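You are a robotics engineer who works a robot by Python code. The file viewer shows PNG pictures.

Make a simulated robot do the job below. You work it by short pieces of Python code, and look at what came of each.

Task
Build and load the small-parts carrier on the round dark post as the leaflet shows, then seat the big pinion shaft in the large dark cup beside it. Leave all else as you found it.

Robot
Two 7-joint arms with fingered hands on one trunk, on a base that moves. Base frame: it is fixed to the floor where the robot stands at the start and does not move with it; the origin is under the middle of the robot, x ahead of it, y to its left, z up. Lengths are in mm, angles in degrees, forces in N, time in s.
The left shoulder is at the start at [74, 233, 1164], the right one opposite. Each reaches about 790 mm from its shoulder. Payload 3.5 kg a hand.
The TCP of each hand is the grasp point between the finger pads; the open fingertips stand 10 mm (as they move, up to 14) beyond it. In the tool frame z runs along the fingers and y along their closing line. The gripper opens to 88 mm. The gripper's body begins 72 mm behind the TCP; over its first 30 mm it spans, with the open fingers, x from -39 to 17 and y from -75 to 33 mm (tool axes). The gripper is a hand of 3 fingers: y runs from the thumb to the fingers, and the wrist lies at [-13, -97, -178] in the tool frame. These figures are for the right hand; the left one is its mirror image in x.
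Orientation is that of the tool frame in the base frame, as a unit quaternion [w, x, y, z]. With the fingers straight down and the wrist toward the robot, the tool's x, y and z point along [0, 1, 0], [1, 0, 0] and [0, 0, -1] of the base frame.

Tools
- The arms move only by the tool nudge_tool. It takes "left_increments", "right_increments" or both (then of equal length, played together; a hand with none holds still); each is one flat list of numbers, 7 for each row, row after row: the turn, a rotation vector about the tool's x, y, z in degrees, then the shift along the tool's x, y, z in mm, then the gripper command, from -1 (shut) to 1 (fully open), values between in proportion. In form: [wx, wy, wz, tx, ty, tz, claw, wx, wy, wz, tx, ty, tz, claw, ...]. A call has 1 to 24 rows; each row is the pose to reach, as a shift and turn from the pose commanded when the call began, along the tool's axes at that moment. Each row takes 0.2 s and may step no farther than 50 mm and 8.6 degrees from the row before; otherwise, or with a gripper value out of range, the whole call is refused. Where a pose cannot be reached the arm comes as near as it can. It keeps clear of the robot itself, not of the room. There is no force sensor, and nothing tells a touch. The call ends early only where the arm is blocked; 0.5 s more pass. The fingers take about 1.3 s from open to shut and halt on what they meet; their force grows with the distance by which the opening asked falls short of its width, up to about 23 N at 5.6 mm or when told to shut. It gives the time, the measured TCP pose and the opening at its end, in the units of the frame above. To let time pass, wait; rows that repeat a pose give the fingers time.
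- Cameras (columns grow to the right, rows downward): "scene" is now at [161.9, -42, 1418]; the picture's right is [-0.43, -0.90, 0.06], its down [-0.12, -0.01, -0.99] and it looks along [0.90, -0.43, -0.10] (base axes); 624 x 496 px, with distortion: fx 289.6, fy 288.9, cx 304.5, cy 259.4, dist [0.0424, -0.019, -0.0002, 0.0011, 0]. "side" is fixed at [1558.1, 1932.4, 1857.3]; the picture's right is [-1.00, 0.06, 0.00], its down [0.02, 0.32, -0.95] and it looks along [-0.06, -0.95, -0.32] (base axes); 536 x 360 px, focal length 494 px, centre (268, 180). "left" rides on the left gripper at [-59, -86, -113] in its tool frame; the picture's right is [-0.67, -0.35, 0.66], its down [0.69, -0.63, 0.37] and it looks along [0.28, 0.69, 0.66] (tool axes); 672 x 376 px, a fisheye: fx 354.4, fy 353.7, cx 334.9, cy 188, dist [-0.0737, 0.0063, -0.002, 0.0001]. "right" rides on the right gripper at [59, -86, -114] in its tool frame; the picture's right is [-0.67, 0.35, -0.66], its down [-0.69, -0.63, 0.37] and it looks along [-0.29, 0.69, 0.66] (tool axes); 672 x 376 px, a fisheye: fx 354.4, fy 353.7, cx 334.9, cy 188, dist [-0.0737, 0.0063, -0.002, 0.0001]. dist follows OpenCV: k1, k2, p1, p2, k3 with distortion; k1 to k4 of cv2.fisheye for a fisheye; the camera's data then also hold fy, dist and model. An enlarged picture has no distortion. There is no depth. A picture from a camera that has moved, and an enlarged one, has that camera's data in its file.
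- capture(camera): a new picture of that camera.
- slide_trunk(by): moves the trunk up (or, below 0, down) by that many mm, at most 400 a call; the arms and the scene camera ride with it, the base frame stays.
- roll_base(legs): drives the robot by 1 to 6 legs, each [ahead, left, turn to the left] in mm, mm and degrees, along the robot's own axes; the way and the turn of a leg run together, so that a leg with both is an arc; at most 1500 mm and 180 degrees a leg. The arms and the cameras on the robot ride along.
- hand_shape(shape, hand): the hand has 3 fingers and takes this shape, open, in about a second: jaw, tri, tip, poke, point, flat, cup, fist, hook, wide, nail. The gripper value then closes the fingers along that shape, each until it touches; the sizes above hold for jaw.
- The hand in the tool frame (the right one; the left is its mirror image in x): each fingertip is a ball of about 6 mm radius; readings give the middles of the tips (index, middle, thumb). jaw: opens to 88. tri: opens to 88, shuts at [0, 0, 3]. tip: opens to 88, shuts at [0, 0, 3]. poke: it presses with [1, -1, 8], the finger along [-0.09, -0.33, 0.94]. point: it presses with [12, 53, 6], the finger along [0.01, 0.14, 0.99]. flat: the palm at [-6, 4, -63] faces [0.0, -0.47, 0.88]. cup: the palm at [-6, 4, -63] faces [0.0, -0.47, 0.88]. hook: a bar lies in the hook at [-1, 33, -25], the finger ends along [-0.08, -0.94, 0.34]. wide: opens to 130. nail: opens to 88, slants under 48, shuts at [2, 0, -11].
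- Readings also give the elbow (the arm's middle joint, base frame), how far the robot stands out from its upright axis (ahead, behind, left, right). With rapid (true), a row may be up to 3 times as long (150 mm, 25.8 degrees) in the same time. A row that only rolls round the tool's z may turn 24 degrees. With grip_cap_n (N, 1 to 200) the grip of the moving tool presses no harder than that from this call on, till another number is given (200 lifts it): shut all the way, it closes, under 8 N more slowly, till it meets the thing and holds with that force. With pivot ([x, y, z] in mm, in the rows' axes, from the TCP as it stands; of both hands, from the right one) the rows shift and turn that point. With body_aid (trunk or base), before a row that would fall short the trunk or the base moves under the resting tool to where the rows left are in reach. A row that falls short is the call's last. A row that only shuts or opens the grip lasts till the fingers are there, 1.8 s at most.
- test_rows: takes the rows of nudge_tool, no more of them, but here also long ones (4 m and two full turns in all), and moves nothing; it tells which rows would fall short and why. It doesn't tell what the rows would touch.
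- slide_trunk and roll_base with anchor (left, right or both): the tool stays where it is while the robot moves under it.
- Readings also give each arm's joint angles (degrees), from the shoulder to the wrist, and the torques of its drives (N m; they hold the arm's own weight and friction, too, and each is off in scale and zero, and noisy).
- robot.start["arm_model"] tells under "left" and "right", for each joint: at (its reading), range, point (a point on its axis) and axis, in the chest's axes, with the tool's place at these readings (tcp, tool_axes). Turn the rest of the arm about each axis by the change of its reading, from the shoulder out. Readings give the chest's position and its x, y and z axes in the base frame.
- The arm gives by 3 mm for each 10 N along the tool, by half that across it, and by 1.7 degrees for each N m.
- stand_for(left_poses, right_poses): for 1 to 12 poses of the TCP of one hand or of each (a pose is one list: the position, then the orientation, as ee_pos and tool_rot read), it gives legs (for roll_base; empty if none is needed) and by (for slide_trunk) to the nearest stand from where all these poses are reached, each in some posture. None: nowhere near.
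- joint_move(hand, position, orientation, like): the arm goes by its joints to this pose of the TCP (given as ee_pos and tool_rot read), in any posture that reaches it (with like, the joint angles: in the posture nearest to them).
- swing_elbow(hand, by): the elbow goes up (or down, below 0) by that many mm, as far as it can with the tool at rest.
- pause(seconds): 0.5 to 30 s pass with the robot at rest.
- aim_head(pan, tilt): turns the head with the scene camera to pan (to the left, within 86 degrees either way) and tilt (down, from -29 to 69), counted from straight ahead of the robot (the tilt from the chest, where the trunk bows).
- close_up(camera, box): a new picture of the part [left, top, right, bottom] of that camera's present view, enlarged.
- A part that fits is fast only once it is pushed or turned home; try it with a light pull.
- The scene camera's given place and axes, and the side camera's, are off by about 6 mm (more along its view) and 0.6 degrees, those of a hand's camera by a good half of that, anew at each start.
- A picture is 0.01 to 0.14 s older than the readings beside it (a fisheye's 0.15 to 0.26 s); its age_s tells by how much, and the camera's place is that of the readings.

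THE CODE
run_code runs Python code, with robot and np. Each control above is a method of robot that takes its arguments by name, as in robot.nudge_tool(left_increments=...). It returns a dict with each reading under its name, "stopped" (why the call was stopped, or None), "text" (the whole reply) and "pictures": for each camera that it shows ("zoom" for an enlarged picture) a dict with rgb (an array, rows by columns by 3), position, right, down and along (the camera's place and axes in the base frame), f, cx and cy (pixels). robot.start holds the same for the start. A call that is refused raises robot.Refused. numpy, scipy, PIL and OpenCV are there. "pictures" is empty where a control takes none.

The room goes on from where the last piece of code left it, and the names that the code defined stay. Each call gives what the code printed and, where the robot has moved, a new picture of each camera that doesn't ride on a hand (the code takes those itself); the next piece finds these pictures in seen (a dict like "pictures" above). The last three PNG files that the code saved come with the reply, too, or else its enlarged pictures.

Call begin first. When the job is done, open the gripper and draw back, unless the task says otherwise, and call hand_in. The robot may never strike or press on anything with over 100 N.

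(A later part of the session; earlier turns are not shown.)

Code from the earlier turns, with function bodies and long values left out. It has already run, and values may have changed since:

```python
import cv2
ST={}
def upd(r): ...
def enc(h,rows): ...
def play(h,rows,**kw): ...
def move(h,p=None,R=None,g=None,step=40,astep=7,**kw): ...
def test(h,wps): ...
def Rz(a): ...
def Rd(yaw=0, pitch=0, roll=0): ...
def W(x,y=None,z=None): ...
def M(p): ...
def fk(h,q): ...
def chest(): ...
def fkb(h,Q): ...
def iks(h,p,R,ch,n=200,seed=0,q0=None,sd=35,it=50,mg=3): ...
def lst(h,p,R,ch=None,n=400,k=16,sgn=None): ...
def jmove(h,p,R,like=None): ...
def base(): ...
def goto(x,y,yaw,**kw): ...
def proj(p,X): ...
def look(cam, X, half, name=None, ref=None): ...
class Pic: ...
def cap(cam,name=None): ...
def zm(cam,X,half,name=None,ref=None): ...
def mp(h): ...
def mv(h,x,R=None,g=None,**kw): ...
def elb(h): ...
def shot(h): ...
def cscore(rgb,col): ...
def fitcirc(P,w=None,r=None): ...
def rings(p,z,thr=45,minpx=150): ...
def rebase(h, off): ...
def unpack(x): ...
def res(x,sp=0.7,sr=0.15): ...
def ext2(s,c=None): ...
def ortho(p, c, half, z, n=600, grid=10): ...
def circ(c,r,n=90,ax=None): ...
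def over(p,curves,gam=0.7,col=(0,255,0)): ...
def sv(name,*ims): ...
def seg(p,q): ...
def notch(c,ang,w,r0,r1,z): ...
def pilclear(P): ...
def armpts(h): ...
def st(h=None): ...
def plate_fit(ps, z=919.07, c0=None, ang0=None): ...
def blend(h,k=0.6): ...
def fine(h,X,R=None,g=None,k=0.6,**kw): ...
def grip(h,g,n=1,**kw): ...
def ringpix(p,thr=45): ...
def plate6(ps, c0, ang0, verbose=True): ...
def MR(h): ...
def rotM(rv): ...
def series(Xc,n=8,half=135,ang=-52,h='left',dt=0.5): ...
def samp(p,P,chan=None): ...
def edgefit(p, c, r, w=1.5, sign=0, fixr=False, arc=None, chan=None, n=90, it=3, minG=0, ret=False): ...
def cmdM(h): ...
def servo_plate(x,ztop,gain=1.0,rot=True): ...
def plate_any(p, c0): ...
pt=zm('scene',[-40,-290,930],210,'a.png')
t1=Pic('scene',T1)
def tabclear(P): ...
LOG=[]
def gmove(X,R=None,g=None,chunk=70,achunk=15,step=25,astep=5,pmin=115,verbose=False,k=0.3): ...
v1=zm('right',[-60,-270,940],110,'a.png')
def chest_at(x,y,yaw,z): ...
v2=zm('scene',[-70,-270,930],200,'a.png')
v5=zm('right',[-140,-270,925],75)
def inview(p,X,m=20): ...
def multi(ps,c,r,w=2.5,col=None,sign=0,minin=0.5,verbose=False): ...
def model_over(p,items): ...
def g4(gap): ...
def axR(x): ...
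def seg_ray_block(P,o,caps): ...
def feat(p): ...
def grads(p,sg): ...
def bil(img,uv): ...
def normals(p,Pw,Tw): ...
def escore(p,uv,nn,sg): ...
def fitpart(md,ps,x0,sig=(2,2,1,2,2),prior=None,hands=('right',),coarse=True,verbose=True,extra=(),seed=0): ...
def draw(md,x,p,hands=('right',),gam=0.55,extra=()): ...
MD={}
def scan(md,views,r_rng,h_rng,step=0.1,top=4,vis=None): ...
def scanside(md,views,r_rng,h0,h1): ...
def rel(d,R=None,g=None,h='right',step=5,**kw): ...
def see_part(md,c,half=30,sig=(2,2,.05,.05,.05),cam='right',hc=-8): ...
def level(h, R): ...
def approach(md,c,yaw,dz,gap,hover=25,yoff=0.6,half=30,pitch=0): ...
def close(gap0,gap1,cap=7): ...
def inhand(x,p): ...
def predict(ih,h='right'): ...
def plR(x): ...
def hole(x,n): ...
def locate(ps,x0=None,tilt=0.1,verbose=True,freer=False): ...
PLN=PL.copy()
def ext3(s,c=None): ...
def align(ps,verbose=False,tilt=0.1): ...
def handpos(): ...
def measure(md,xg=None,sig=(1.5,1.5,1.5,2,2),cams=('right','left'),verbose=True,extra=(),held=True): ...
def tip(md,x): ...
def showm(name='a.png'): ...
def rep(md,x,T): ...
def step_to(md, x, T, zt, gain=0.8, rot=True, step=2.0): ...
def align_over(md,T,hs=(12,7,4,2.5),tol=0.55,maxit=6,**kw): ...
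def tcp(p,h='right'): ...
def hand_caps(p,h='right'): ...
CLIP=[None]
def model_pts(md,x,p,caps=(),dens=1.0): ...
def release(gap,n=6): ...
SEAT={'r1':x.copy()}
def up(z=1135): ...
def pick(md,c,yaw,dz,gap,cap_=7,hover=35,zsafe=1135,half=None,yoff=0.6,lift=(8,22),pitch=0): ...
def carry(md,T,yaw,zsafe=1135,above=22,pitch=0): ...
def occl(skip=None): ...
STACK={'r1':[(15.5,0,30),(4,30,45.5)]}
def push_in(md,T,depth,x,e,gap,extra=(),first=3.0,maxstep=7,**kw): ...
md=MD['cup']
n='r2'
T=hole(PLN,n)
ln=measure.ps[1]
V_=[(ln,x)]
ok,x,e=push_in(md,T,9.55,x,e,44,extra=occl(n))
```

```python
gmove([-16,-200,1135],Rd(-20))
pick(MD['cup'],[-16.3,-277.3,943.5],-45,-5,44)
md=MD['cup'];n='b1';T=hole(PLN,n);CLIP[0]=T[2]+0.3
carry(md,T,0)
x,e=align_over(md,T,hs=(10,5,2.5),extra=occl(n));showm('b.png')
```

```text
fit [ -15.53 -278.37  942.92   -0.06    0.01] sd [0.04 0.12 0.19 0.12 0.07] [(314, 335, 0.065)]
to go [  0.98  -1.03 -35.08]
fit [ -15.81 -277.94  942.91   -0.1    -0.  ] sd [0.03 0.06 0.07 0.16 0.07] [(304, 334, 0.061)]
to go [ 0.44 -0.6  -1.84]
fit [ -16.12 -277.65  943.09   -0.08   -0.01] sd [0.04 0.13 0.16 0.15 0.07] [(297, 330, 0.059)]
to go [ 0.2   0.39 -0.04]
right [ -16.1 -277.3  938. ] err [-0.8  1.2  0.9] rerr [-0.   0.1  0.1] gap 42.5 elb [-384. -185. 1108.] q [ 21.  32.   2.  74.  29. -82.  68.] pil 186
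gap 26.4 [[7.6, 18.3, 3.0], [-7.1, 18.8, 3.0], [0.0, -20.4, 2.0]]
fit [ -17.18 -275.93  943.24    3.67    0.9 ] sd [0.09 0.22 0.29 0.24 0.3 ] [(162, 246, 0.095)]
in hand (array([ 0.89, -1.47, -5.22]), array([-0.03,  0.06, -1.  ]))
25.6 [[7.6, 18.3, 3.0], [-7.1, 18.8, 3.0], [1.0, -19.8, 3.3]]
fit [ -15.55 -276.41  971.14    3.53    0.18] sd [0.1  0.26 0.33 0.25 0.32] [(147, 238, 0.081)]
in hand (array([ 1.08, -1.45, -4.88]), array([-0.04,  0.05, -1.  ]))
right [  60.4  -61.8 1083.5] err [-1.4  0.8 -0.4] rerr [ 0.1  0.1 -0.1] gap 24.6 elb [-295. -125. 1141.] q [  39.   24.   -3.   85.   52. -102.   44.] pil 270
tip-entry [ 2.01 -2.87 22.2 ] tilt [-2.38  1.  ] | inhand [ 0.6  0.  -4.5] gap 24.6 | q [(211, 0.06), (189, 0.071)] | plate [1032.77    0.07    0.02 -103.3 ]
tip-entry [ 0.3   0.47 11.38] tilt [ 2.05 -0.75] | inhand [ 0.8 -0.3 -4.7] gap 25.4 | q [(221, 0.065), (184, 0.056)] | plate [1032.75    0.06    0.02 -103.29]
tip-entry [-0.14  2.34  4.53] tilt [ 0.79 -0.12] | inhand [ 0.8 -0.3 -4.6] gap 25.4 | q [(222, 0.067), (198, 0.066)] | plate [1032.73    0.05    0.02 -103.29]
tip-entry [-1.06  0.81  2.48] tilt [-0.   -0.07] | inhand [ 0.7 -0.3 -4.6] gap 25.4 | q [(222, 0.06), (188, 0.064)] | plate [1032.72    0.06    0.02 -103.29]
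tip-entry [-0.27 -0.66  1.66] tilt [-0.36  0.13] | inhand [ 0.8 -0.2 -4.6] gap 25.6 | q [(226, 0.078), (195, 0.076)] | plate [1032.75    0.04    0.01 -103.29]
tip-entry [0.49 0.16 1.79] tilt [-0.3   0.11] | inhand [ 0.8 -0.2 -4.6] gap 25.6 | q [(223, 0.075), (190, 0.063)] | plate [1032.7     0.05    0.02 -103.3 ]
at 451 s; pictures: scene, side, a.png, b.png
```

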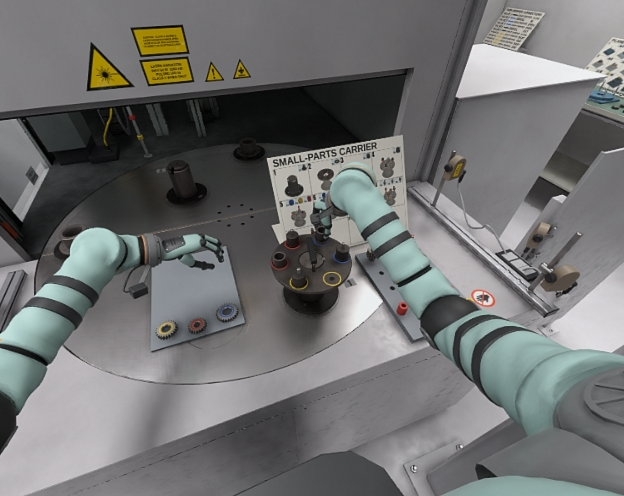

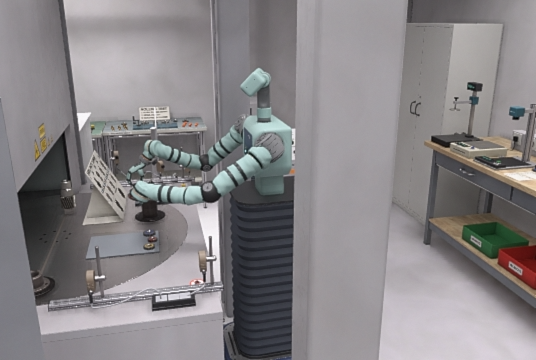

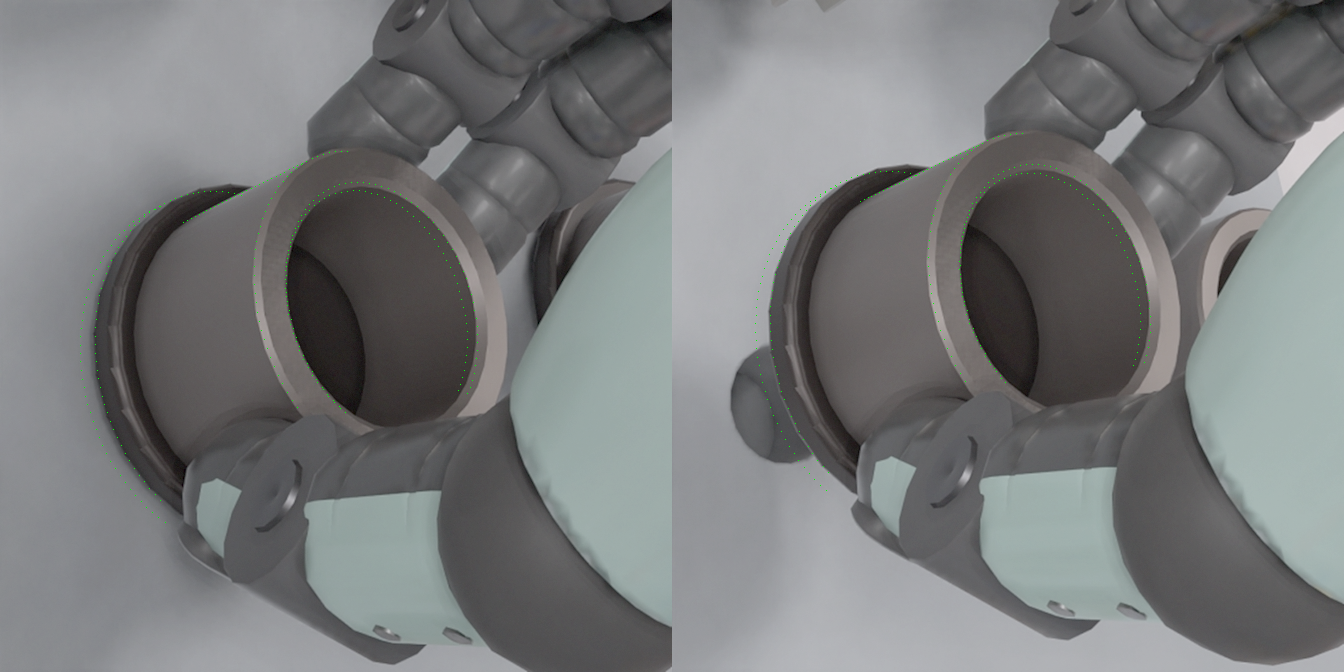

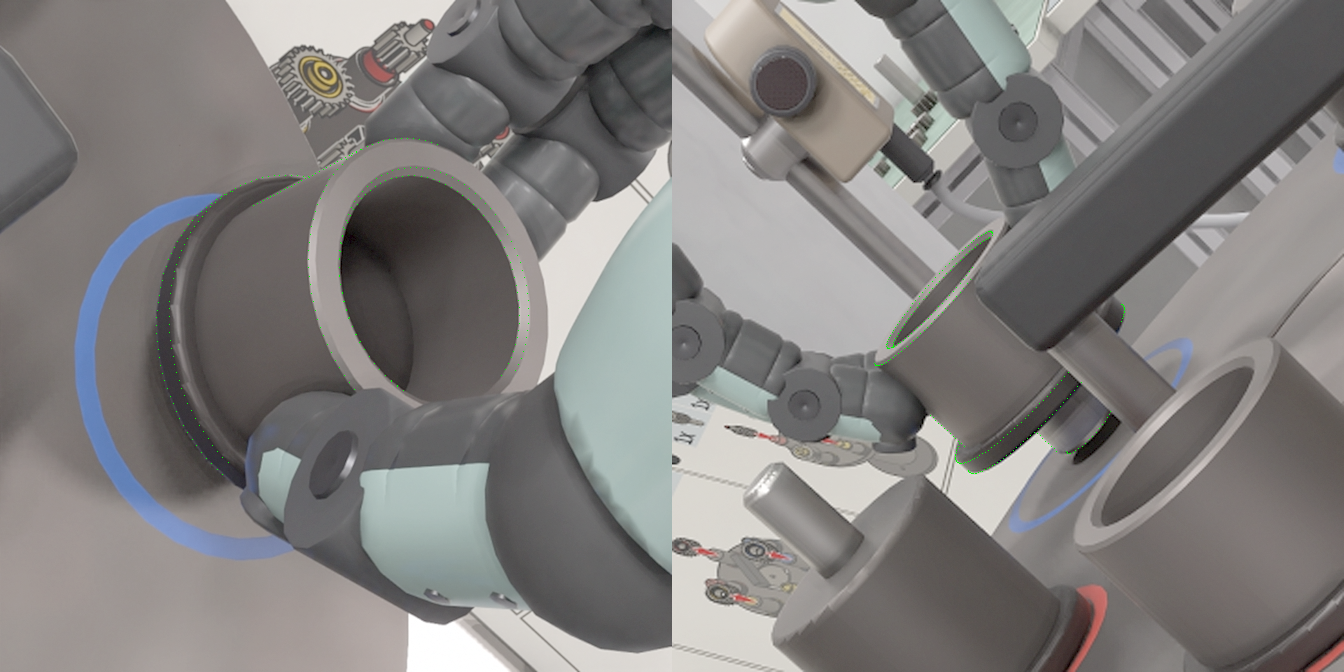

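```python
_fit=fitpart
def fscore(md,ps,x,xref,hands=('right',),extra=()):
    s=0
    for p in ps:
        P,T,_=model_pts(md,xref,p,[c for h in hands for c in hand_caps(p,h)]+list(extra));k=p.f/np.linalg.norm(x[:3]-p.o0)
        if len(P)==0: continue
        uv,nn=normals(p,P@axR(x).T+x[:3],T@axR(x).T);g=escore(p,uv,nn,max(0.9,0.15*k));s+=(g/(g+4)).sum()*min(1,k/6)**0.5
    return s
def fitpart(md,ps,x0,sig=(2,2,1,2,2),prior=None,hands=('right',),verbose=True,extra=()):
    x0=np.r_[x0,0,0][:5];sig=np.array(sig,float);prior=sig if prior is None else np.array(prior,float);best=None
    for kw in(dict(coarse=False,sig=sig),dict(sig=sig,seed=0),dict(sig=sig*[.7,.7,.7,.25,.25],seed=1)):
        try: x=_fit(md,ps,x0,prior=prior,hands=hands,verbose=False,extra=extra,**kw)
        except Exception as ex: continue
        q,sd=fitpart.q,fitpart.sd
        sc=fscore(md,ps,x,x0,hands,extra)-0.5*(((x-x0)/prior)**2).sum()
        if best is None or sc>best[0]: best=(sc,x,q,sd)
    fitpart.q,fitpart.sd,fitpart.sc=best[2],best[3],best[0]
    if verbose: print('fit',best[1],'score %.0f'%best[0],best[2])
    return best[1]
ok,x,e=push_in(md,T,9.55,x,e,44,extra=occl(n))
if ok: SEAT[n]=x.copy();STACK[n]=[(15.5,0,24)];up()
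```

```text
tip-entry [ 0.39  0.07 -2.32] tilt [-0.35  0.03] | inhand [ 0.8 -0.2 -4.6] gap 25.6 | q [(225, 0.077), (155, 0.07)] | plate [1032.74    0.04    0.04 -103.29]
tip-entry [ 0.37 -0.52 -8.91] tilt [-0.63  0.03] | inhand [ 0.8 -0.3 -4.8] gap 25.7 | q [(213, 0.074), (130, 0.064)] | plate [1032.69    0.03    0.03 -103.29]
tip-entry [ 0.52 -0.34 -9.56] tilt [-0.35 -0.05] | inhand [ 0.8 -0.4 -5. ] gap 25.7 | q [(224, 0.069), (124, 0.057)] | plate [1032.81    0.04    0.05 -103.29]
tip-entry [ 0.54 -0.38 -9.66] tilt [-0.27 -0.35] | inhand [ 0.8 -0.4 -5. ] gap 42.9 | q [(270, 0.061), (125, 0.059)] | plate [1032.7     0.04    0.03 -103.29]
at 461 s; pictures: scene, side, a.png
```

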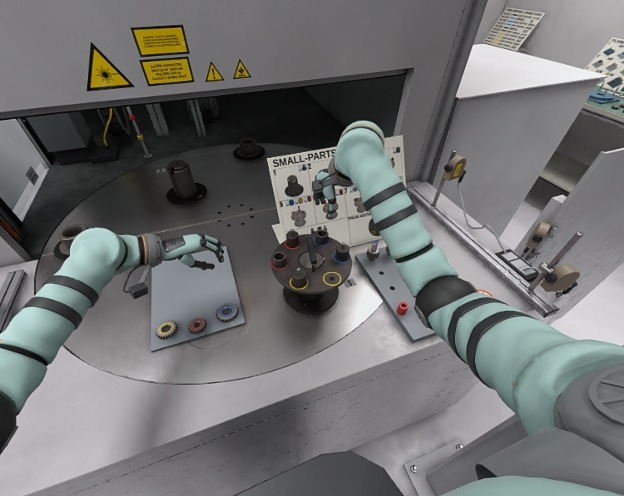

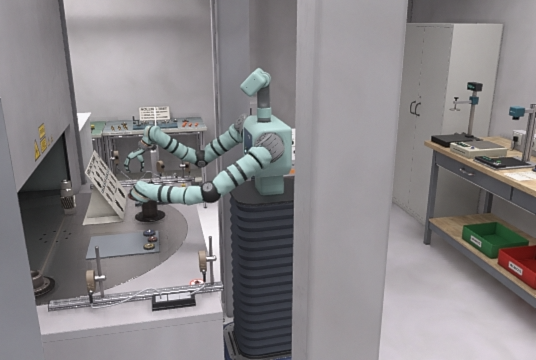

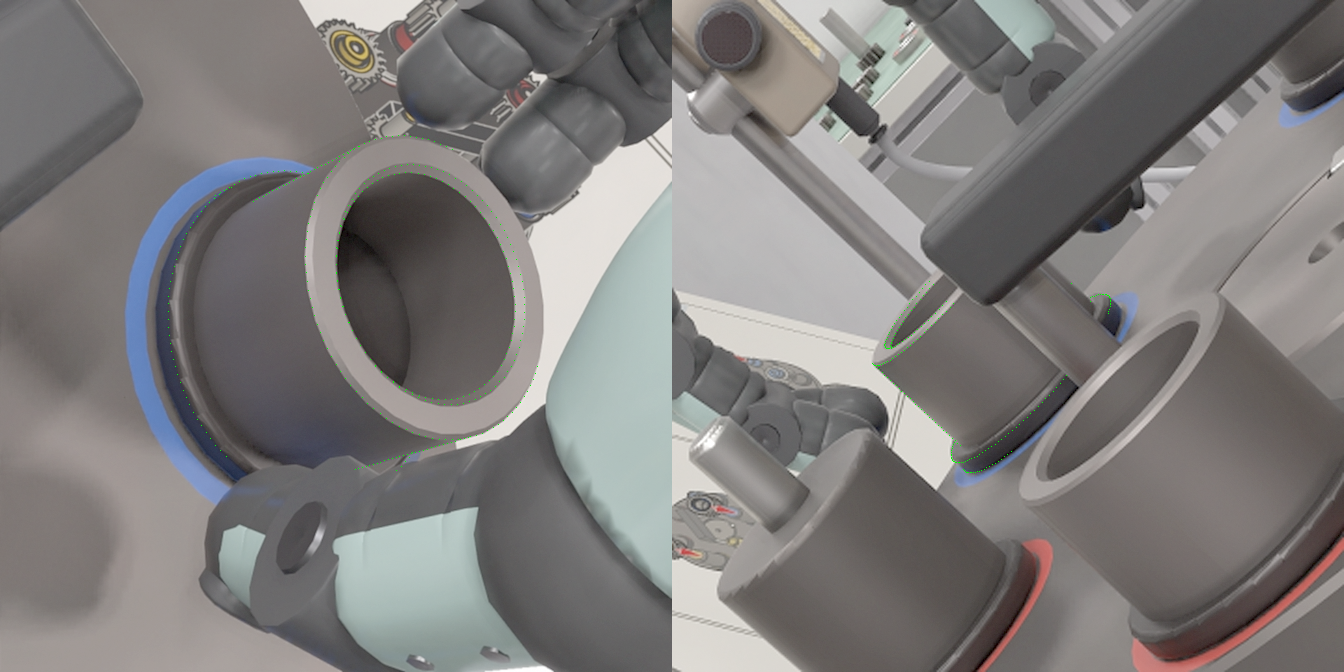

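```python
gmove([-16,-200,1135],Rd(-25))
pick(MD['cup'],[-17.6,-339.2,943.3],-55,-5,44)
md=MD['cup'];n='y2';T=hole(PLN,n);CLIP[0]=T[2]+0.3
print(min(l[2] for l in LOG[-12:]))
carry(md,T,-20)
x,e=align_over(md,T,hs=(10,5,2.5),extra=occl(n));showm('b.png')
```

```text
fit [ -17.66 -340.85  943.07   -0.11    0.  ] score 242 [(314, 338, 0.081)]
to go [  0.51  -0.16 -34.72]
fit [ -18.49 -341.16  941.47   -0.12    0.02] score -287 [(295, 326, 0.077)]
to go [-0.87 -0.57 -0.85]
fit [ -17.85 -339.75  943.32   -0.05    0.  ] score -455 [(302, 331, 0.06)]
to go [-0.13 -0.55 -1.25]
fit [ -16.72 -340.11  942.53   -0.08    0.02] score 99 [(300, 326, 0.063)]
to go [-0.08 -0.06  1.26]
right [ -17.4 -340.   936.8] err [ 1.  -0.  -0.3] rerr [-0.2  0.1  0.1] gap 42.9 elb [-365. -194. 1126.] q [ 25.  35.   5.  63.  26. -79.  70.] pil 179
gap 24.7 [[7.7, 19.4, 3.4], [-8.3, 18.3, 4.1], [0.3, -19.3, 1.6]]
fit [ -16.98 -339.55  942.41   -0.26    0.13] score 172 [(218, 242, 0.057)]
in hand (array([ 0.18, -0.17, -6.  ]), array([ 0., -0., -1.]))
24.8 [[7.2, 18.3, 3.1], [-8.3, 18.5, 4.1], [0.3, -19.3, 1.6]]
fit [ -17.84 -337.32  973.52   -0.72    0.45] score 170 [(225, 245, 0.056)]
in hand (array([ 0.47, -0.23, -5.94]), array([ 0.01, -0.  , -1.  ]))
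172.04913500049557
right [ -70.1  -30.7 1084. ] err [-1.3 -0.5  1.1] rerr [-0.2  0.  -0.2] gap 23.7 elb [-366.  -81. 1071.] q [  23.   13.   -5.  119.   47. -136.   80.] pil 287
tip-entry [-1.41  0.85 22.4 ] tilt [0.59 0.57] | inhand [ 0.9 -0.3 -5.5] gap 23.3 | q [(211, 0.064), (184, 0.066)] | plate [1032.86    0.09   -0.11 -103.31]
tip-entry [ 0.64  0.47 10.29] tilt [0.76 0.18] | inhand [ 0.2 -0.2 -5.4] gap 23.2 | q [(225, 0.058), (170, 0.066)] | plate [1032.82    0.02   -0.05 -103.3 ]
tip-entry [ 0.64 -0.14  4.44] tilt [-1.08 -0.21] | inhand [ 0.8 -0.4 -5.4] gap 23.4 | q [(212, 0.064), (143, 0.054)] | plate [1032.84    0.01   -0.04 -103.31]
tip-entry [ 0.2  -1.2   3.41] tilt [-0.44  0.2 ] | inhand [ 0.7 -0.4 -5.4] gap 23.4 | q [(213, 0.062), (126, 0.056)] | plate [1032.87    0.06   -0.12 -103.3 ]
tip-entry [-0.2   0.27  1.68] tilt [-0.43  0.18] | inhand [ 0.7 -0.4 -5.4] gap 23.4 | q [(211, 0.065), (116, 0.058)] | plate [1032.81    0.04   -0.09 -103.31]
at 499 s; pictures: scene, side, a.png, b.png
```

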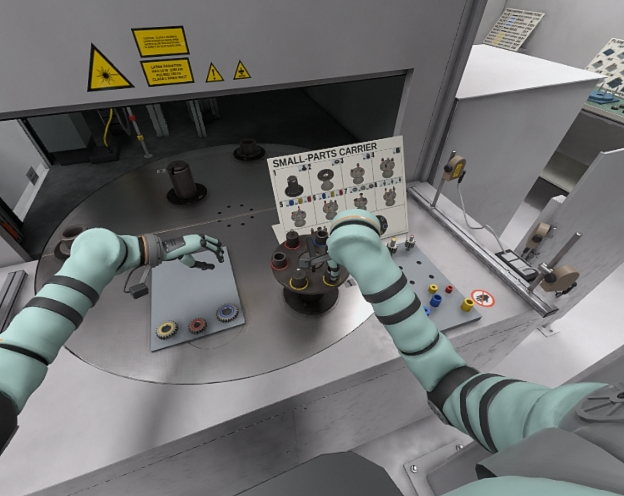

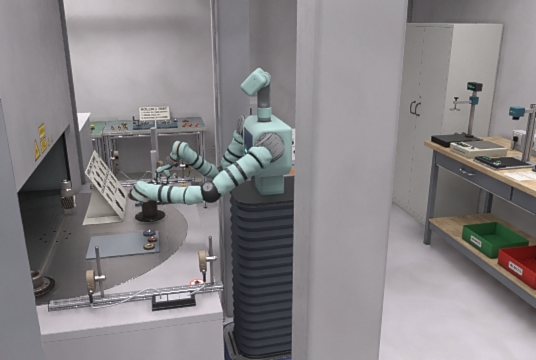

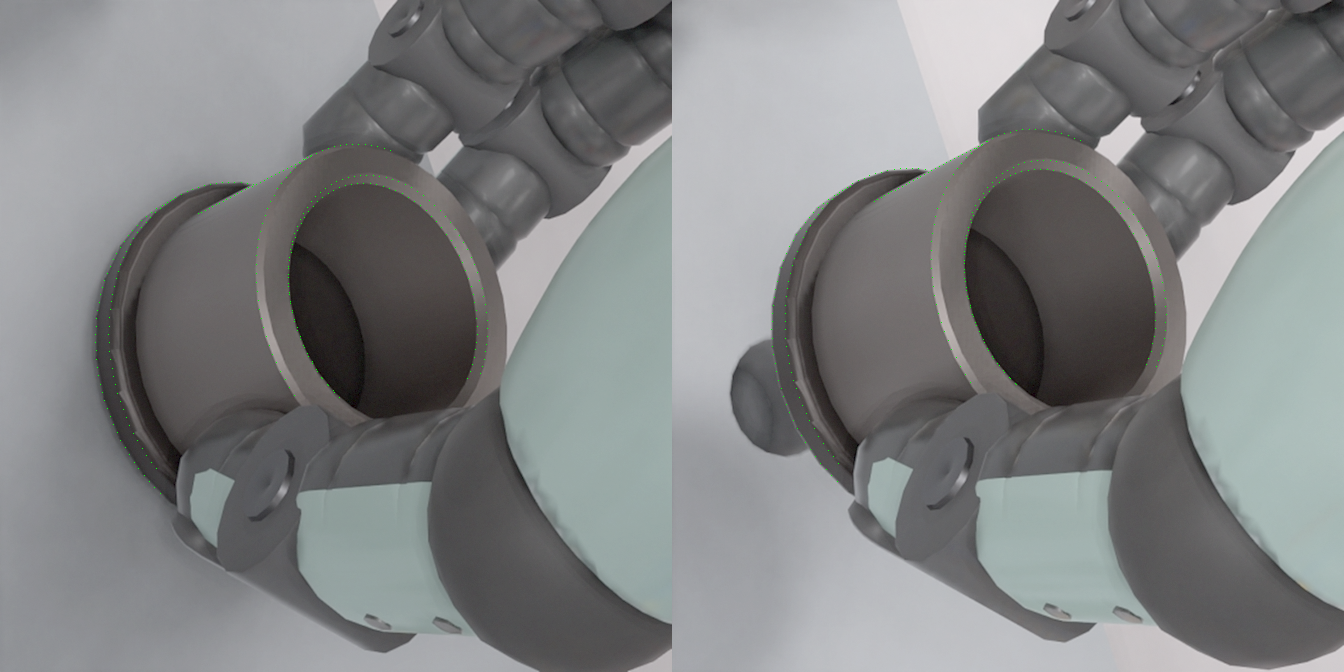

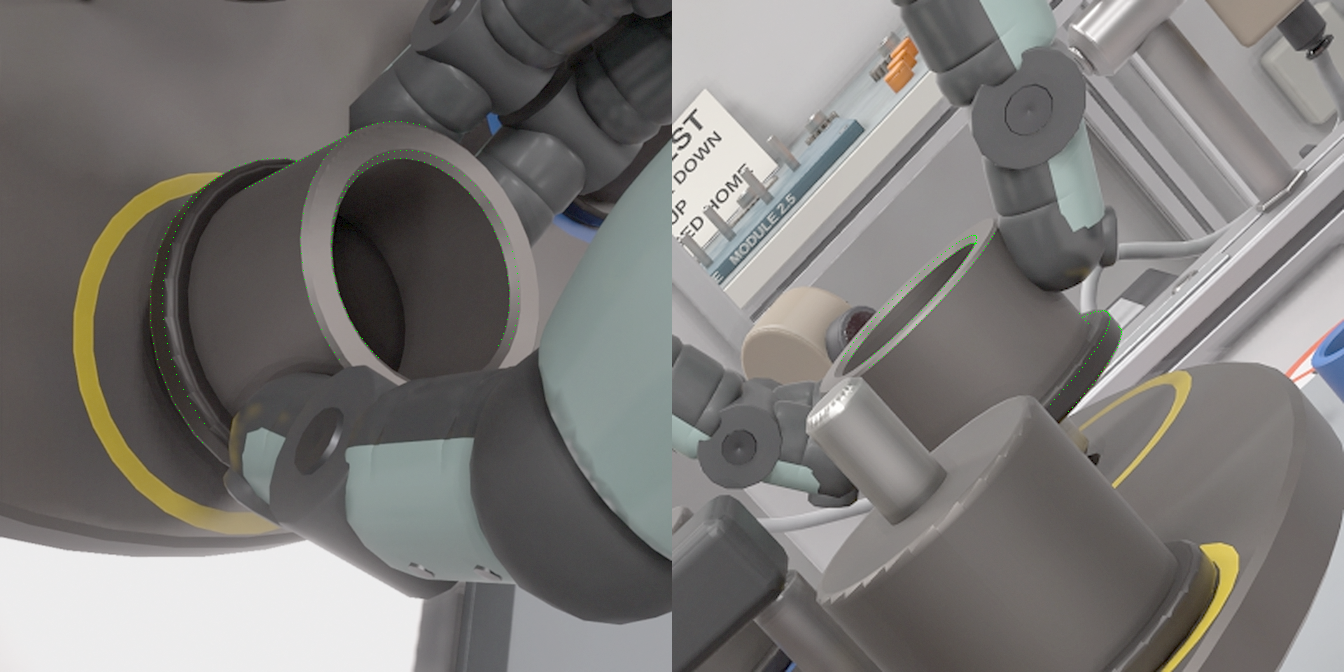

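```python
ok,x,e=push_in(md,T,9.55,x,e,44,extra=occl(n))
def see_part(md,c,half=30,sig=(2,2,.5,.1,.1),cam='right',hc=None):
    hc=md.get('hc',-8)*.7 if hc is None else hc
    p=zm(cam,np.array(c[:3])+[0,0,hc],half);x=fitpart(md,[p],c,sig=sig);return x,p
if ok:
    SEAT[n]=x.copy();STACK[n]=[(15.5,0,24)];up();CLIP[0]=None
    gmove([-110,-200,1135],Rd(-30));gmove([-160,-290,1010],Rd(-35),verbose=True);upd(robot.pause(seconds=.5))
    b=cap('right');U1={k:zm('right',np.array(c)-[0,0,8],24,ref=b) for k,c in dict(slvR=[-143,-192.3,946],bushB=[-168.5,-241.2,935.5],slvB=[-151,-286,946],bushY=[-116.5,-307,935.5],bushR=[-133,-346,935.5],slvY=[-192,-349,946]).items()}
    ims=[cv2.resize(p.rgb,(448,448)) for p in U1.values()]
    sv('b.png',np.vstack([np.hstack(ims[:3]),np.hstack(ims[3:])]))
```

```text
tip-entry [ 0.22 -0.56 -2.39] tilt [ 0.57 -0.06] | inhand [-0.  -0.4 -5.5] gap 23.5 | q [(212, 0.066), (109, 0.059)] | plate [1032.84    0.03   -0.11 -103.31]
tip-entry [-0.03 -0.28 -9.29] tilt [ 0.91 -0.53] | inhand [ 0.6 -0.5 -5.5] gap 23.5 | q [(214, 0.064), (96, 0.06)] | plate [1032.94    0.01   -0.05 -103.31]
tip-entry [-0.02 -0.51 -9.66] tilt [-0.34 -0.3 ] | inhand [ 0.6 -0.5 -5.5] gap 41.8 | q [(244, 0.062), (118, 0.051)] | plate [1032.94    0.02   -0.1  -103.31]
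[-127. -230. 1093.] [-431. -173. 1080.] [  12.   27.   21.  121.   60. -131.   69.] pil 186 tab 214
[-143. -260. 1052.] [-472. -183. 1076.] [   3.   28.   23.  118.   54. -116.   61.] pil 164 tab 222
[-160. -290. 1010.] [-506. -187. 1072.] [  -2.   29.   24.  113.   49. -102.   54.] pil 147 tab 217
at 516 s; pictures: scene, side, a.png, b.png
```

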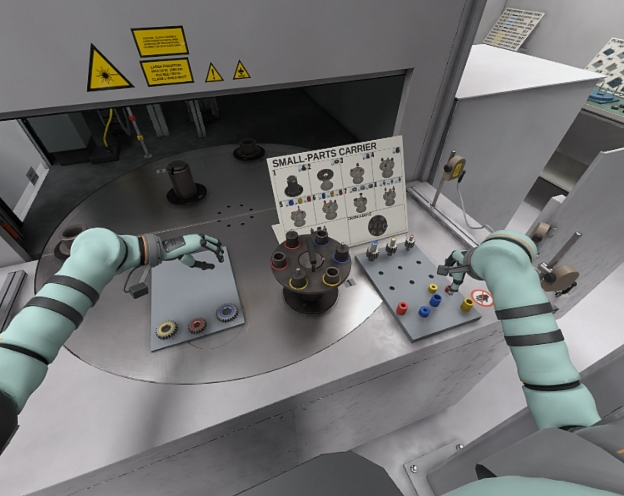

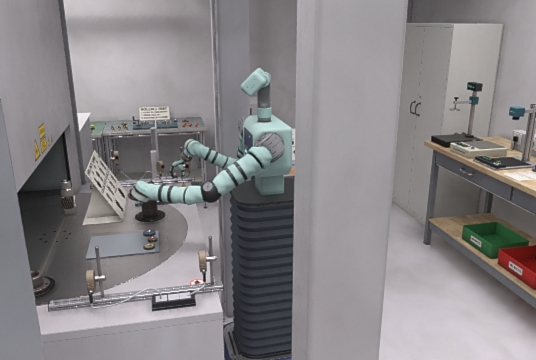

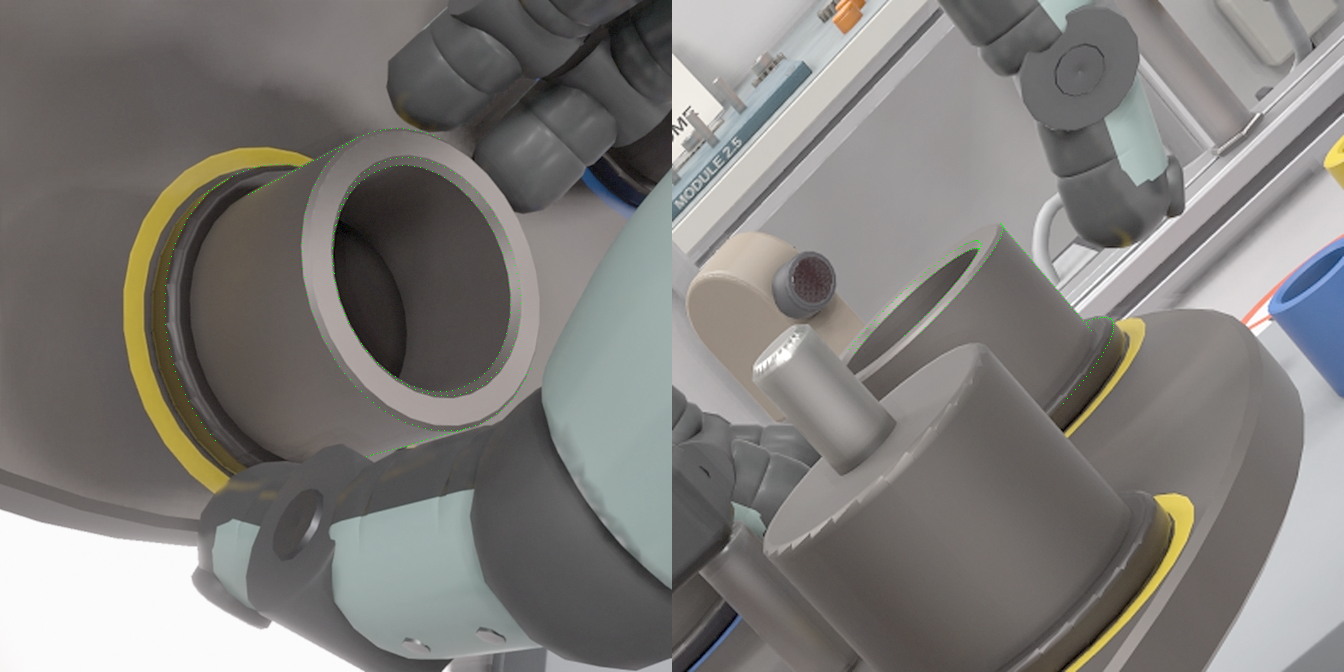

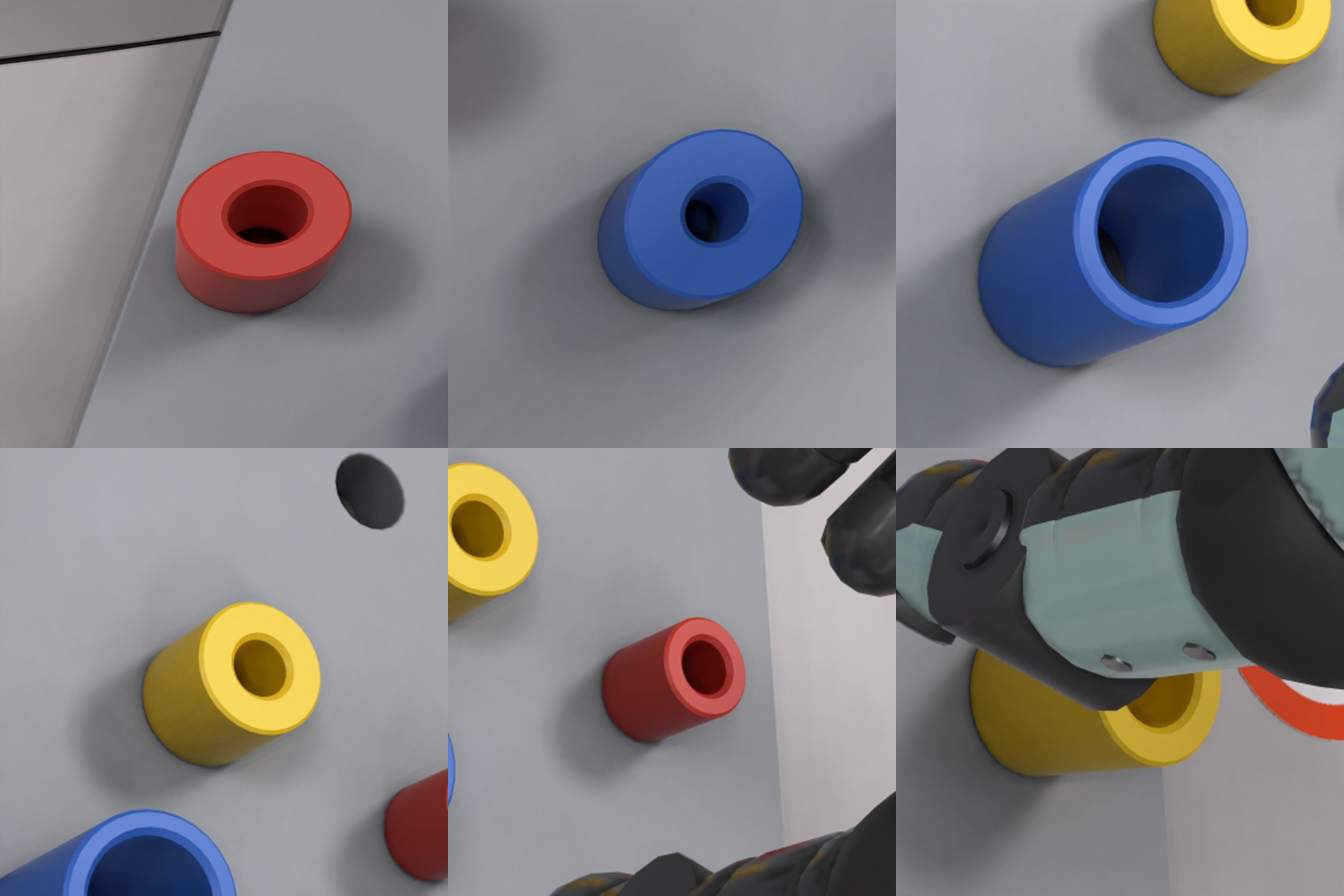

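```python
ZTRAY=919.6
def tube(ro,ri,H,ch=0.5,ci=0.7):
    return dict(circ=[(ro-ch,0),(ro,-ch),(ri+ci,0),(ri,-ci),(ro,-H+ch)],side=[(ro,-H+ch,-ch)],solid=[(ro,-H+ch*.6,-ch),(ro-ch,-H,0)],bore=[(ri,-H-1,0),(ri+ci,-ci,0)],r=ro,ri=ri,H=H,L=H,hc=-H/2,half=24,phalf=24)
def fitdims(p,c,ro,ri,H,zb,seed=0):
    rng=np.random.default_rng(seed);m=np.array([c[0],c[1],ro,ri,H],float);cov=np.diag(np.array([1.5,1.5,.3,.3,.8])**2);k=p.f/np.linalg.norm(np.array(c)-p.o0)
    caps=hand_caps(p) if p.cam=='right' else ()
    for it,smm in enumerate([.7,.6,.5,.4,.3,.2,.15,.12,.1,.1]):
        md=tube(*m[2:]);x=np.array([m[0],m[1],zb+m[4],0,0]);P,T,ids=model_pts(md,x,p,caps,0.8)
        _,nn=normals(p,P+x[:3],T);Xs=rng.multivariate_normal(m,cov,500);U=P*[1,1,0];r_=np.linalg.norm(U,axis=1);U=U/r_[:,None]
        inner=(ids==2)|(ids==3);dr=np.where(inner[None],Xs[:,3:4]-m[3],Xs[:,2:3]-m[2])
        Q=U[None]*(r_[None]+dr)[...,None];Q[...,0]+=Xs[:,:1];Q[...,1]+=Xs[:,1:2];Q[...,2]=zb+(P[:,2]+m[4])[None]*Xs[:,4:5]/m[4]
        g=escore(p,p.proj(Q),nn[None],max(.9,smm*k));sc=(g/(g+5)).sum(1);el=Xs[np.argsort(-sc)[:35]];m=el.mean(0);cov=np.cov(el.T)*1.15+np.eye(5)*1e-4
    return m,sc.max()/len(P)
G={'slvR':([-143,-192.3,946],11.2,5.2,26),'bushB':([-168.5,-241.2,935.5],11.7,4.2,16),'slvB':([-151,-286,946],11.2,8.2,26),'bushY':([-116.5,-307,935.5],9.7,4.2,16),'bushR':([-133,-346,935.5],7.7,4.2,16),'slvY':([-192,-349,946],11.2,6.3,26)}
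DIM={}
for k_,(c,ro,ri,H) in G.items():
    ms=[]
    for nm,p in(('U',U1[k_]),('v5',v5),('v1',v1),('v2',v2),('t1',t1),('pt',pt)):
        if not inview(p,c,40): continue
        m,s_=fitdims(p,c,ro,ri,H,ZTRAY);print(k_,nm,m,round(s_,2));ms.append(m)
    DIM[k_]=np.median(ms,0)
print(DIM)
```

```text
slvR U [-146.68 -192.8    11.17    5.18   28.11] 0.71
slvR v5 [-142.91 -192.47   11.31    5.15   28.3 ] 0.72
slvR v1 [-144.08 -191.63   11.29    5.09   28.  ] 0.74
slvR v2 [-144.92 -191.68   11.27    4.92   27.65] 0.81
slvR t1 [-145.28 -191.72   11.23    5.03   28.11] 0.81
slvR pt [-145.32 -191.71   11.22    5.06   28.03] 0.82
bushB U [-171.4  -241.19   11.67    4.13   16.96] 0.66
bushB v5 [-167.87 -241.19   11.69    4.19   17.08] 0.75
bushB v1 [-168.95 -240.01   11.66    4.09   16.81] 0.77
bushB v2 [-169.78 -240.26   11.68    4.03   16.95] 0.8
bushB t1 [-170.15 -240.28   11.62    4.01   17.08] 0.8
bushB pt [-170.24 -240.24   11.56    4.11   17.26] 0.81
slvB U [-155.68 -285.13   11.19    8.15   27.82] 0.76
slvB v5 [-152.01 -285.43   11.26    8.15   27.89] 0.78
slvB v1 [-151.87 -295.01   13.22    6.59   24.07] 0.28
slvB v2 [-154.1  -284.4    11.18    7.98   27.82] 0.81
slvB t1 [-154.42 -284.4    11.13    7.95   27.96] 0.82
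slvB pt [-154.4  -284.38   11.12    7.95   28.  ] 0.82
bushY U [-119.38 -306.71    9.65    4.17   16.91] 0.78
bushY v5 [-115.32 -306.89    9.51    4.07   16.83] 0.52
bushY v1 [-116.44 -305.22    9.37    3.52   16.88] 0.59
bushY v2 [-117.45 -306.1     9.65    3.96   16.84] 0.84
bushY t1 [-117.84 -306.17    9.66    3.89   16.96] 0.85
bushY pt [-117.68 -306.35    9.68    3.92   16.74] 0.84
bushR U [-135.44 -344.74    7.66    4.16   17.21] 0.78
bushR v1 [-128.84 -347.36    7.18    4.23   18.17] 0.15
bushR v2 [-133.48 -344.51    7.59    4.02   17.01] 0.82
bushR t1 [-134.01 -344.51    7.62    3.94   17.1 ] 0.83
bushR pt [-133.89 -344.65    7.58    3.92   16.89] 0.83
Traceback (most recent call last):
  File "code79", line 21, in <module>
    m,s_=fitdims(p,c,ro,ri,H,ZTRAY);print(k_,nm,m,round(s_,2));ms.append(m)
         ~~~~~~~^^^^^^^^^^^^^^^^^^^
  File "code79", line 13, in fitdims
    g=escore(p,p.proj(Q),nn[None],max(.9,smm*k));sc=(g/(g+5)).sum(1);el=Xs[np.argsort(-sc)[:35]];m=el.mean(0);cov=np.cov(el.T)*1.15+np.eye(5)*1e-4
  File "code55", line 53, in escore
    gx,gy=grads(p,sg);g=np.linalg.norm(bil(gx,uv)*nn[...,:1]+bil(gy,uv)*nn[...,1:],axis=-1)
                                       ~~~^^^^^^^
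  File "code55", line 48, in bil
    return cv2.remap(img,u[...,0],u[...,1],cv2.INTER_LINEAR).reshape(-1,img.shape[2])[:n].reshape(sh+(img.shape[2],))
           ~~~~~~~~~^^^^^^^^^^^^^^^^^^^^^^^^^^^^^^^^^^^^^^^^
cv2.error: OpenCV(4.12.0) /io/opencv/modules/imgproc/src/imgwarp.cpp:1703: error: (-215:Assertion failed) !_map1.empty() in function 'remap'
at 516 s; pictures: none, as the robot has not moved
```

```python
MD.update(bushB=tube(11.7,4.2,17),bushY=tube(9.7,4.2,17),bushR=tube(7.7,4.2,17),slvR=tube(11.2,5.2,28),slvY=tube(11.2,6.2,28),slvB=tube(11.2,8.2,28))
LOC=dict(slvR=[-145.3,-191.7,947.6],bushB=[-170.2,-240.3,936.6],slvB=[-154.4,-284.4,947.6],bushY=[-117.7,-306.2,936.6],bushR=[-133.9,-344.6,936.6],slvY=[-192,-349,947.6])
for p in(v2,t1,pt,v5):
    if inview(p,LOC['slvY'],40): print(fitdims(p,LOC['slvY'],11.2,6.3,28,ZTRAY))
for X_,yaw in(([-117.7,-306,933],15),([-117.7,-306,1000],15),([-134,-345,933],-35),([-192,-349,941],-35),([-170,-240,933],-10)):
    Q,P=iks('right',W(X_),Rd(yaw),chest(),q0=ST['right_joint angles'],n=80,sd=12);c=np.array([pilclear(p) for p in P]);ok_=c>115
    print(X_,len(Q),c.max().round(0),P[ok_,3,2].min().round(0),P[ok_,3,2].max().round(0))
pick(MD['bushB'],LOC['bushB'],-12,-3.5,38,cap_=5,zsafe=1020,hover=30)
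print(min(l[2] for l in LOG[-6:]))
```

```text
(array([-193.06, -347.15,   11.12,    6.35,   27.82]), np.float64(0.8141445082999573))
(array([-193.02, -347.13,   11.07,    6.39,   27.78]), np.float64(0.8053495737019598))
[-117.7, -306, 933] 80 121.0 1086.0 1090.0
[-117.7, -306, 1000] 80 120.0 1094.0 1095.0
[-134, -345, 933] 80 155.0 1060.0 1089.0
[-192, -349, 941] 80 127.0 1051.0 1064.0
[-170, -240, 933] 80 183.0 1039.0 1114.0
fit [-170.43 -241.86  934.6     0.14    0.21] score 172 [(204, 217, 0.044)]
to go [ -0.6   -0.53 -31.69]
fit [-170.66 -241.2   934.62    0.     -0.01] score 217 [(244, 264, 0.036)]
to go [-0.   -1.35  0.78]
fit [-169.45 -241.96  935.52    0.01   -0.01] score 45 [(244, 263, 0.04)]
to go [-0.51  0.46 -0.76]
fit [-170.46 -241.7   935.49    0.02    0.05] score 214 [(255, 265, 0.042)]
to go [ 0.9   0.65 -0.3 ]
right [-171.  -241.9  933.4] err [ 0.9 -0.3  2. ] rerr [-0.1  0.1 -0.1] gap 38.7 elb [-547. -174. 1065.] q [-10.  27.  17. 109.  50. -79.  25.] pil 154
gap 19.0 [[6.8, 16.4, 3.1], [-7.1, 15.3, 3.6], [0.0, -16.4, 1.7]]
fit [-171.24 -241.23  935.58    1.49    0.63] score 143 [(181, 189, 0.026)]
in hand (array([ 1.02,  0.56, -3.18]), array([-0.03,  0.01, -1.  ]))
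18.7 [[7.2, 15.2, 3.5], [-6.8, 14.1, 3.5], [0.0, -16.4, 1.7]]
fit [-172.79 -239.98  965.34    0.88    0.75] score 153 [(173, 180, 0.022)]
in hand (array([ 1.23, -0.25, -3.03]), array([-0.01,  0.02, -1.  ]))
141.67316208720848
at 530 s; pictures: scene, side, a.png
```

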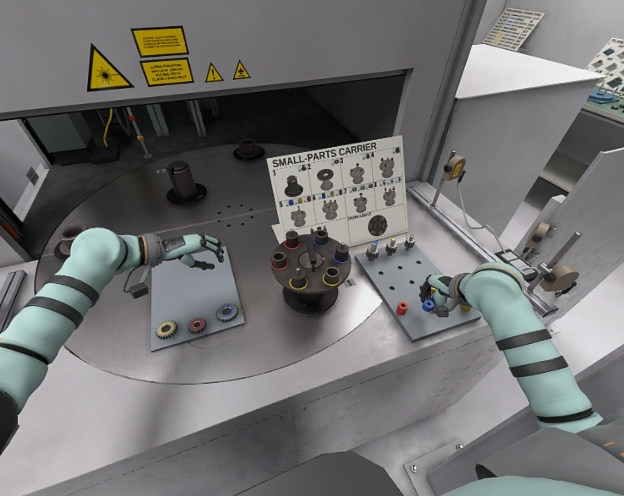

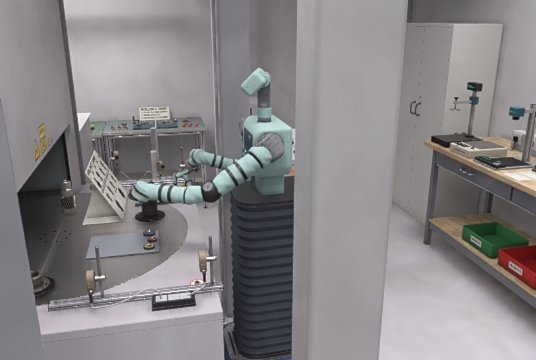

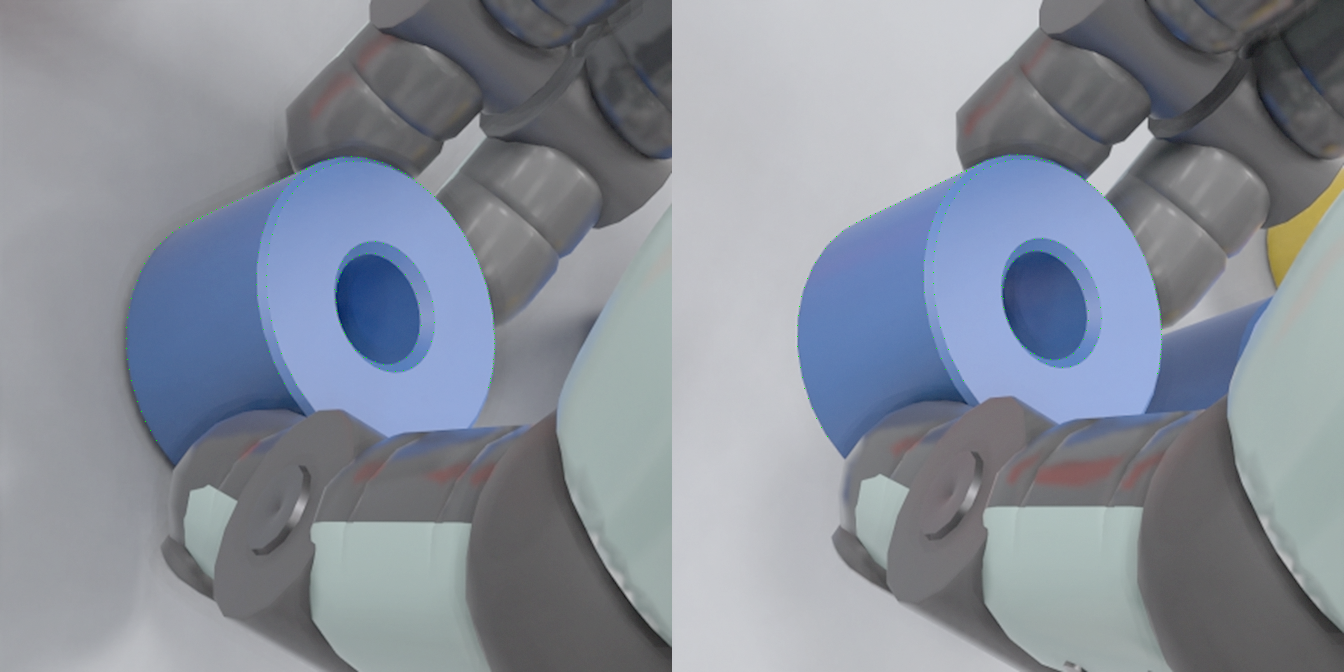

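```python
def see_target(mdT,x0,n,held_md=None,sig=(.5,.5,.3,.15,.15),zmin=None,name=None):
    ps=[];old=CLIP[0];CLIP[0]=PLN[2]+0.3 if zmin is None else zmin
    for q in measure.ps:
        p=zm(q.cam,x0[:3]+[0,0,mdT['hc']*.4],mdT['half']*(1 if q.cam=='right' else 1.1));p.T=q.T;p.o0,p.R0=q.o0,q.R0;ps.append(p)
    ex=occl(n)
    if held_md is not None:
        xh=measure.x;ex=ex+[(xh[:3]-[0,0,held_md['r']*.4],xh[:3]-[0,0,max(held_md['r']*.4,held_md['L']-held_md['r']*.4)],held_md['r']+2)]
    x=fitpart(mdT,ps,np.r_[x0[:3],0,0],sig=sig,verbose=False,extra=ex);print('target',x,'moved',x[:3]-x0[:3],fitpart.q)
    if name: sv(name,*[draw(mdT,x,p,extra=ex) for p in ps])
    CLIP[0]=old;return x
md=MD['bushB'];n='b2';T=SEAT[n][:3]+[0,0,15.4];CLIP[0]=None
carry(md,T,0,above=18)
x=measure(md,extra=occl(n));xt=see_target(MD['ph'],SEAT[n],n,md,name='b.png');T=xt[:3]+[0,0,15.4]
x,e=align_over(md,T,hs=(9,5,2.5),extra=occl(n));showm('a.png')
```

```text
right [ -15.2  -85.3 1109.4] err [-2.  -1.9 -1.4] rerr [-0.1 -0.1  0. ] gap 19.0 elb [-337. -135. 1108.] q [  30.   23.    5.  106.   62. -121.   50.] pil 247
target [ -13.72  -81.88 1063.16    0.12    0.07] moved [ 0.04  0.06 -0.23] [(270, 360, 0.061), (121, 188, 0.085)]
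tip-entry [-0.94 -0.48 17.63] tilt [0.17 1.04] | inhand [ 1.3  0.3 -2.7] gap 18.9 | q [(160, 0.037), (101, 0.077)] | plate [1032.85   -0.01   -0.02 -103.31]
tip-entry [ 1.96 -0.8   9.71] tilt [0.42 0.01] | inhand [ 1.3  0.3 -2.7] gap 18.9 | q [(161, 0.038), (107, 0.055)] | plate [1033.01   -0.02   -0.03 -103.32]
tip-entry [0.43 0.82 5.18] tilt [ 0.44 -0.02] | inhand [ 1.4  0.2 -2.9] gap 18.9 | q [(166, 0.028), (106, 0.029)] | plate [1032.84    0.07   -0.04 -103.31]
tip-entry [0.33 0.71 3.02] tilt [ 0.15 -0.33] | inhand [ 1.6  0.2 -2.8] gap 18.2 | q [(156, 0.024), (111, 0.044)] | plate [1032.88    0.07   -0.06 -103.31]
tip-entry [-0.19 -0.56  2.39] tilt [ 0.16 -1.55] | inhand [ 1.4 -0.  -2.6] gap 16.9 | q [(166, 0.033), (121, 0.046)] | plate [1032.82    0.07   -0.03 -103.31]
tip-entry [ 0.17 -0.57  3.67] tilt [-0.11 -0.95] | inhand [ 1.4  0.  -2.6] gap 16.9 | q [(167, 0.024), (119, 0.042)] | plate [1032.81    0.08   -0.05 -103.3 ]
tip-entry [0.27 0.18 1.95] tilt [-0.18  0.25] | inhand [ 1.4 -0.  -2.6] gap 17.0 | q [(168, 0.03), (129, 0.036)] | plate [1032.79    0.1    -0.06 -103.3 ]
at 548 s; pictures: scene, side, b.png, a.png
```

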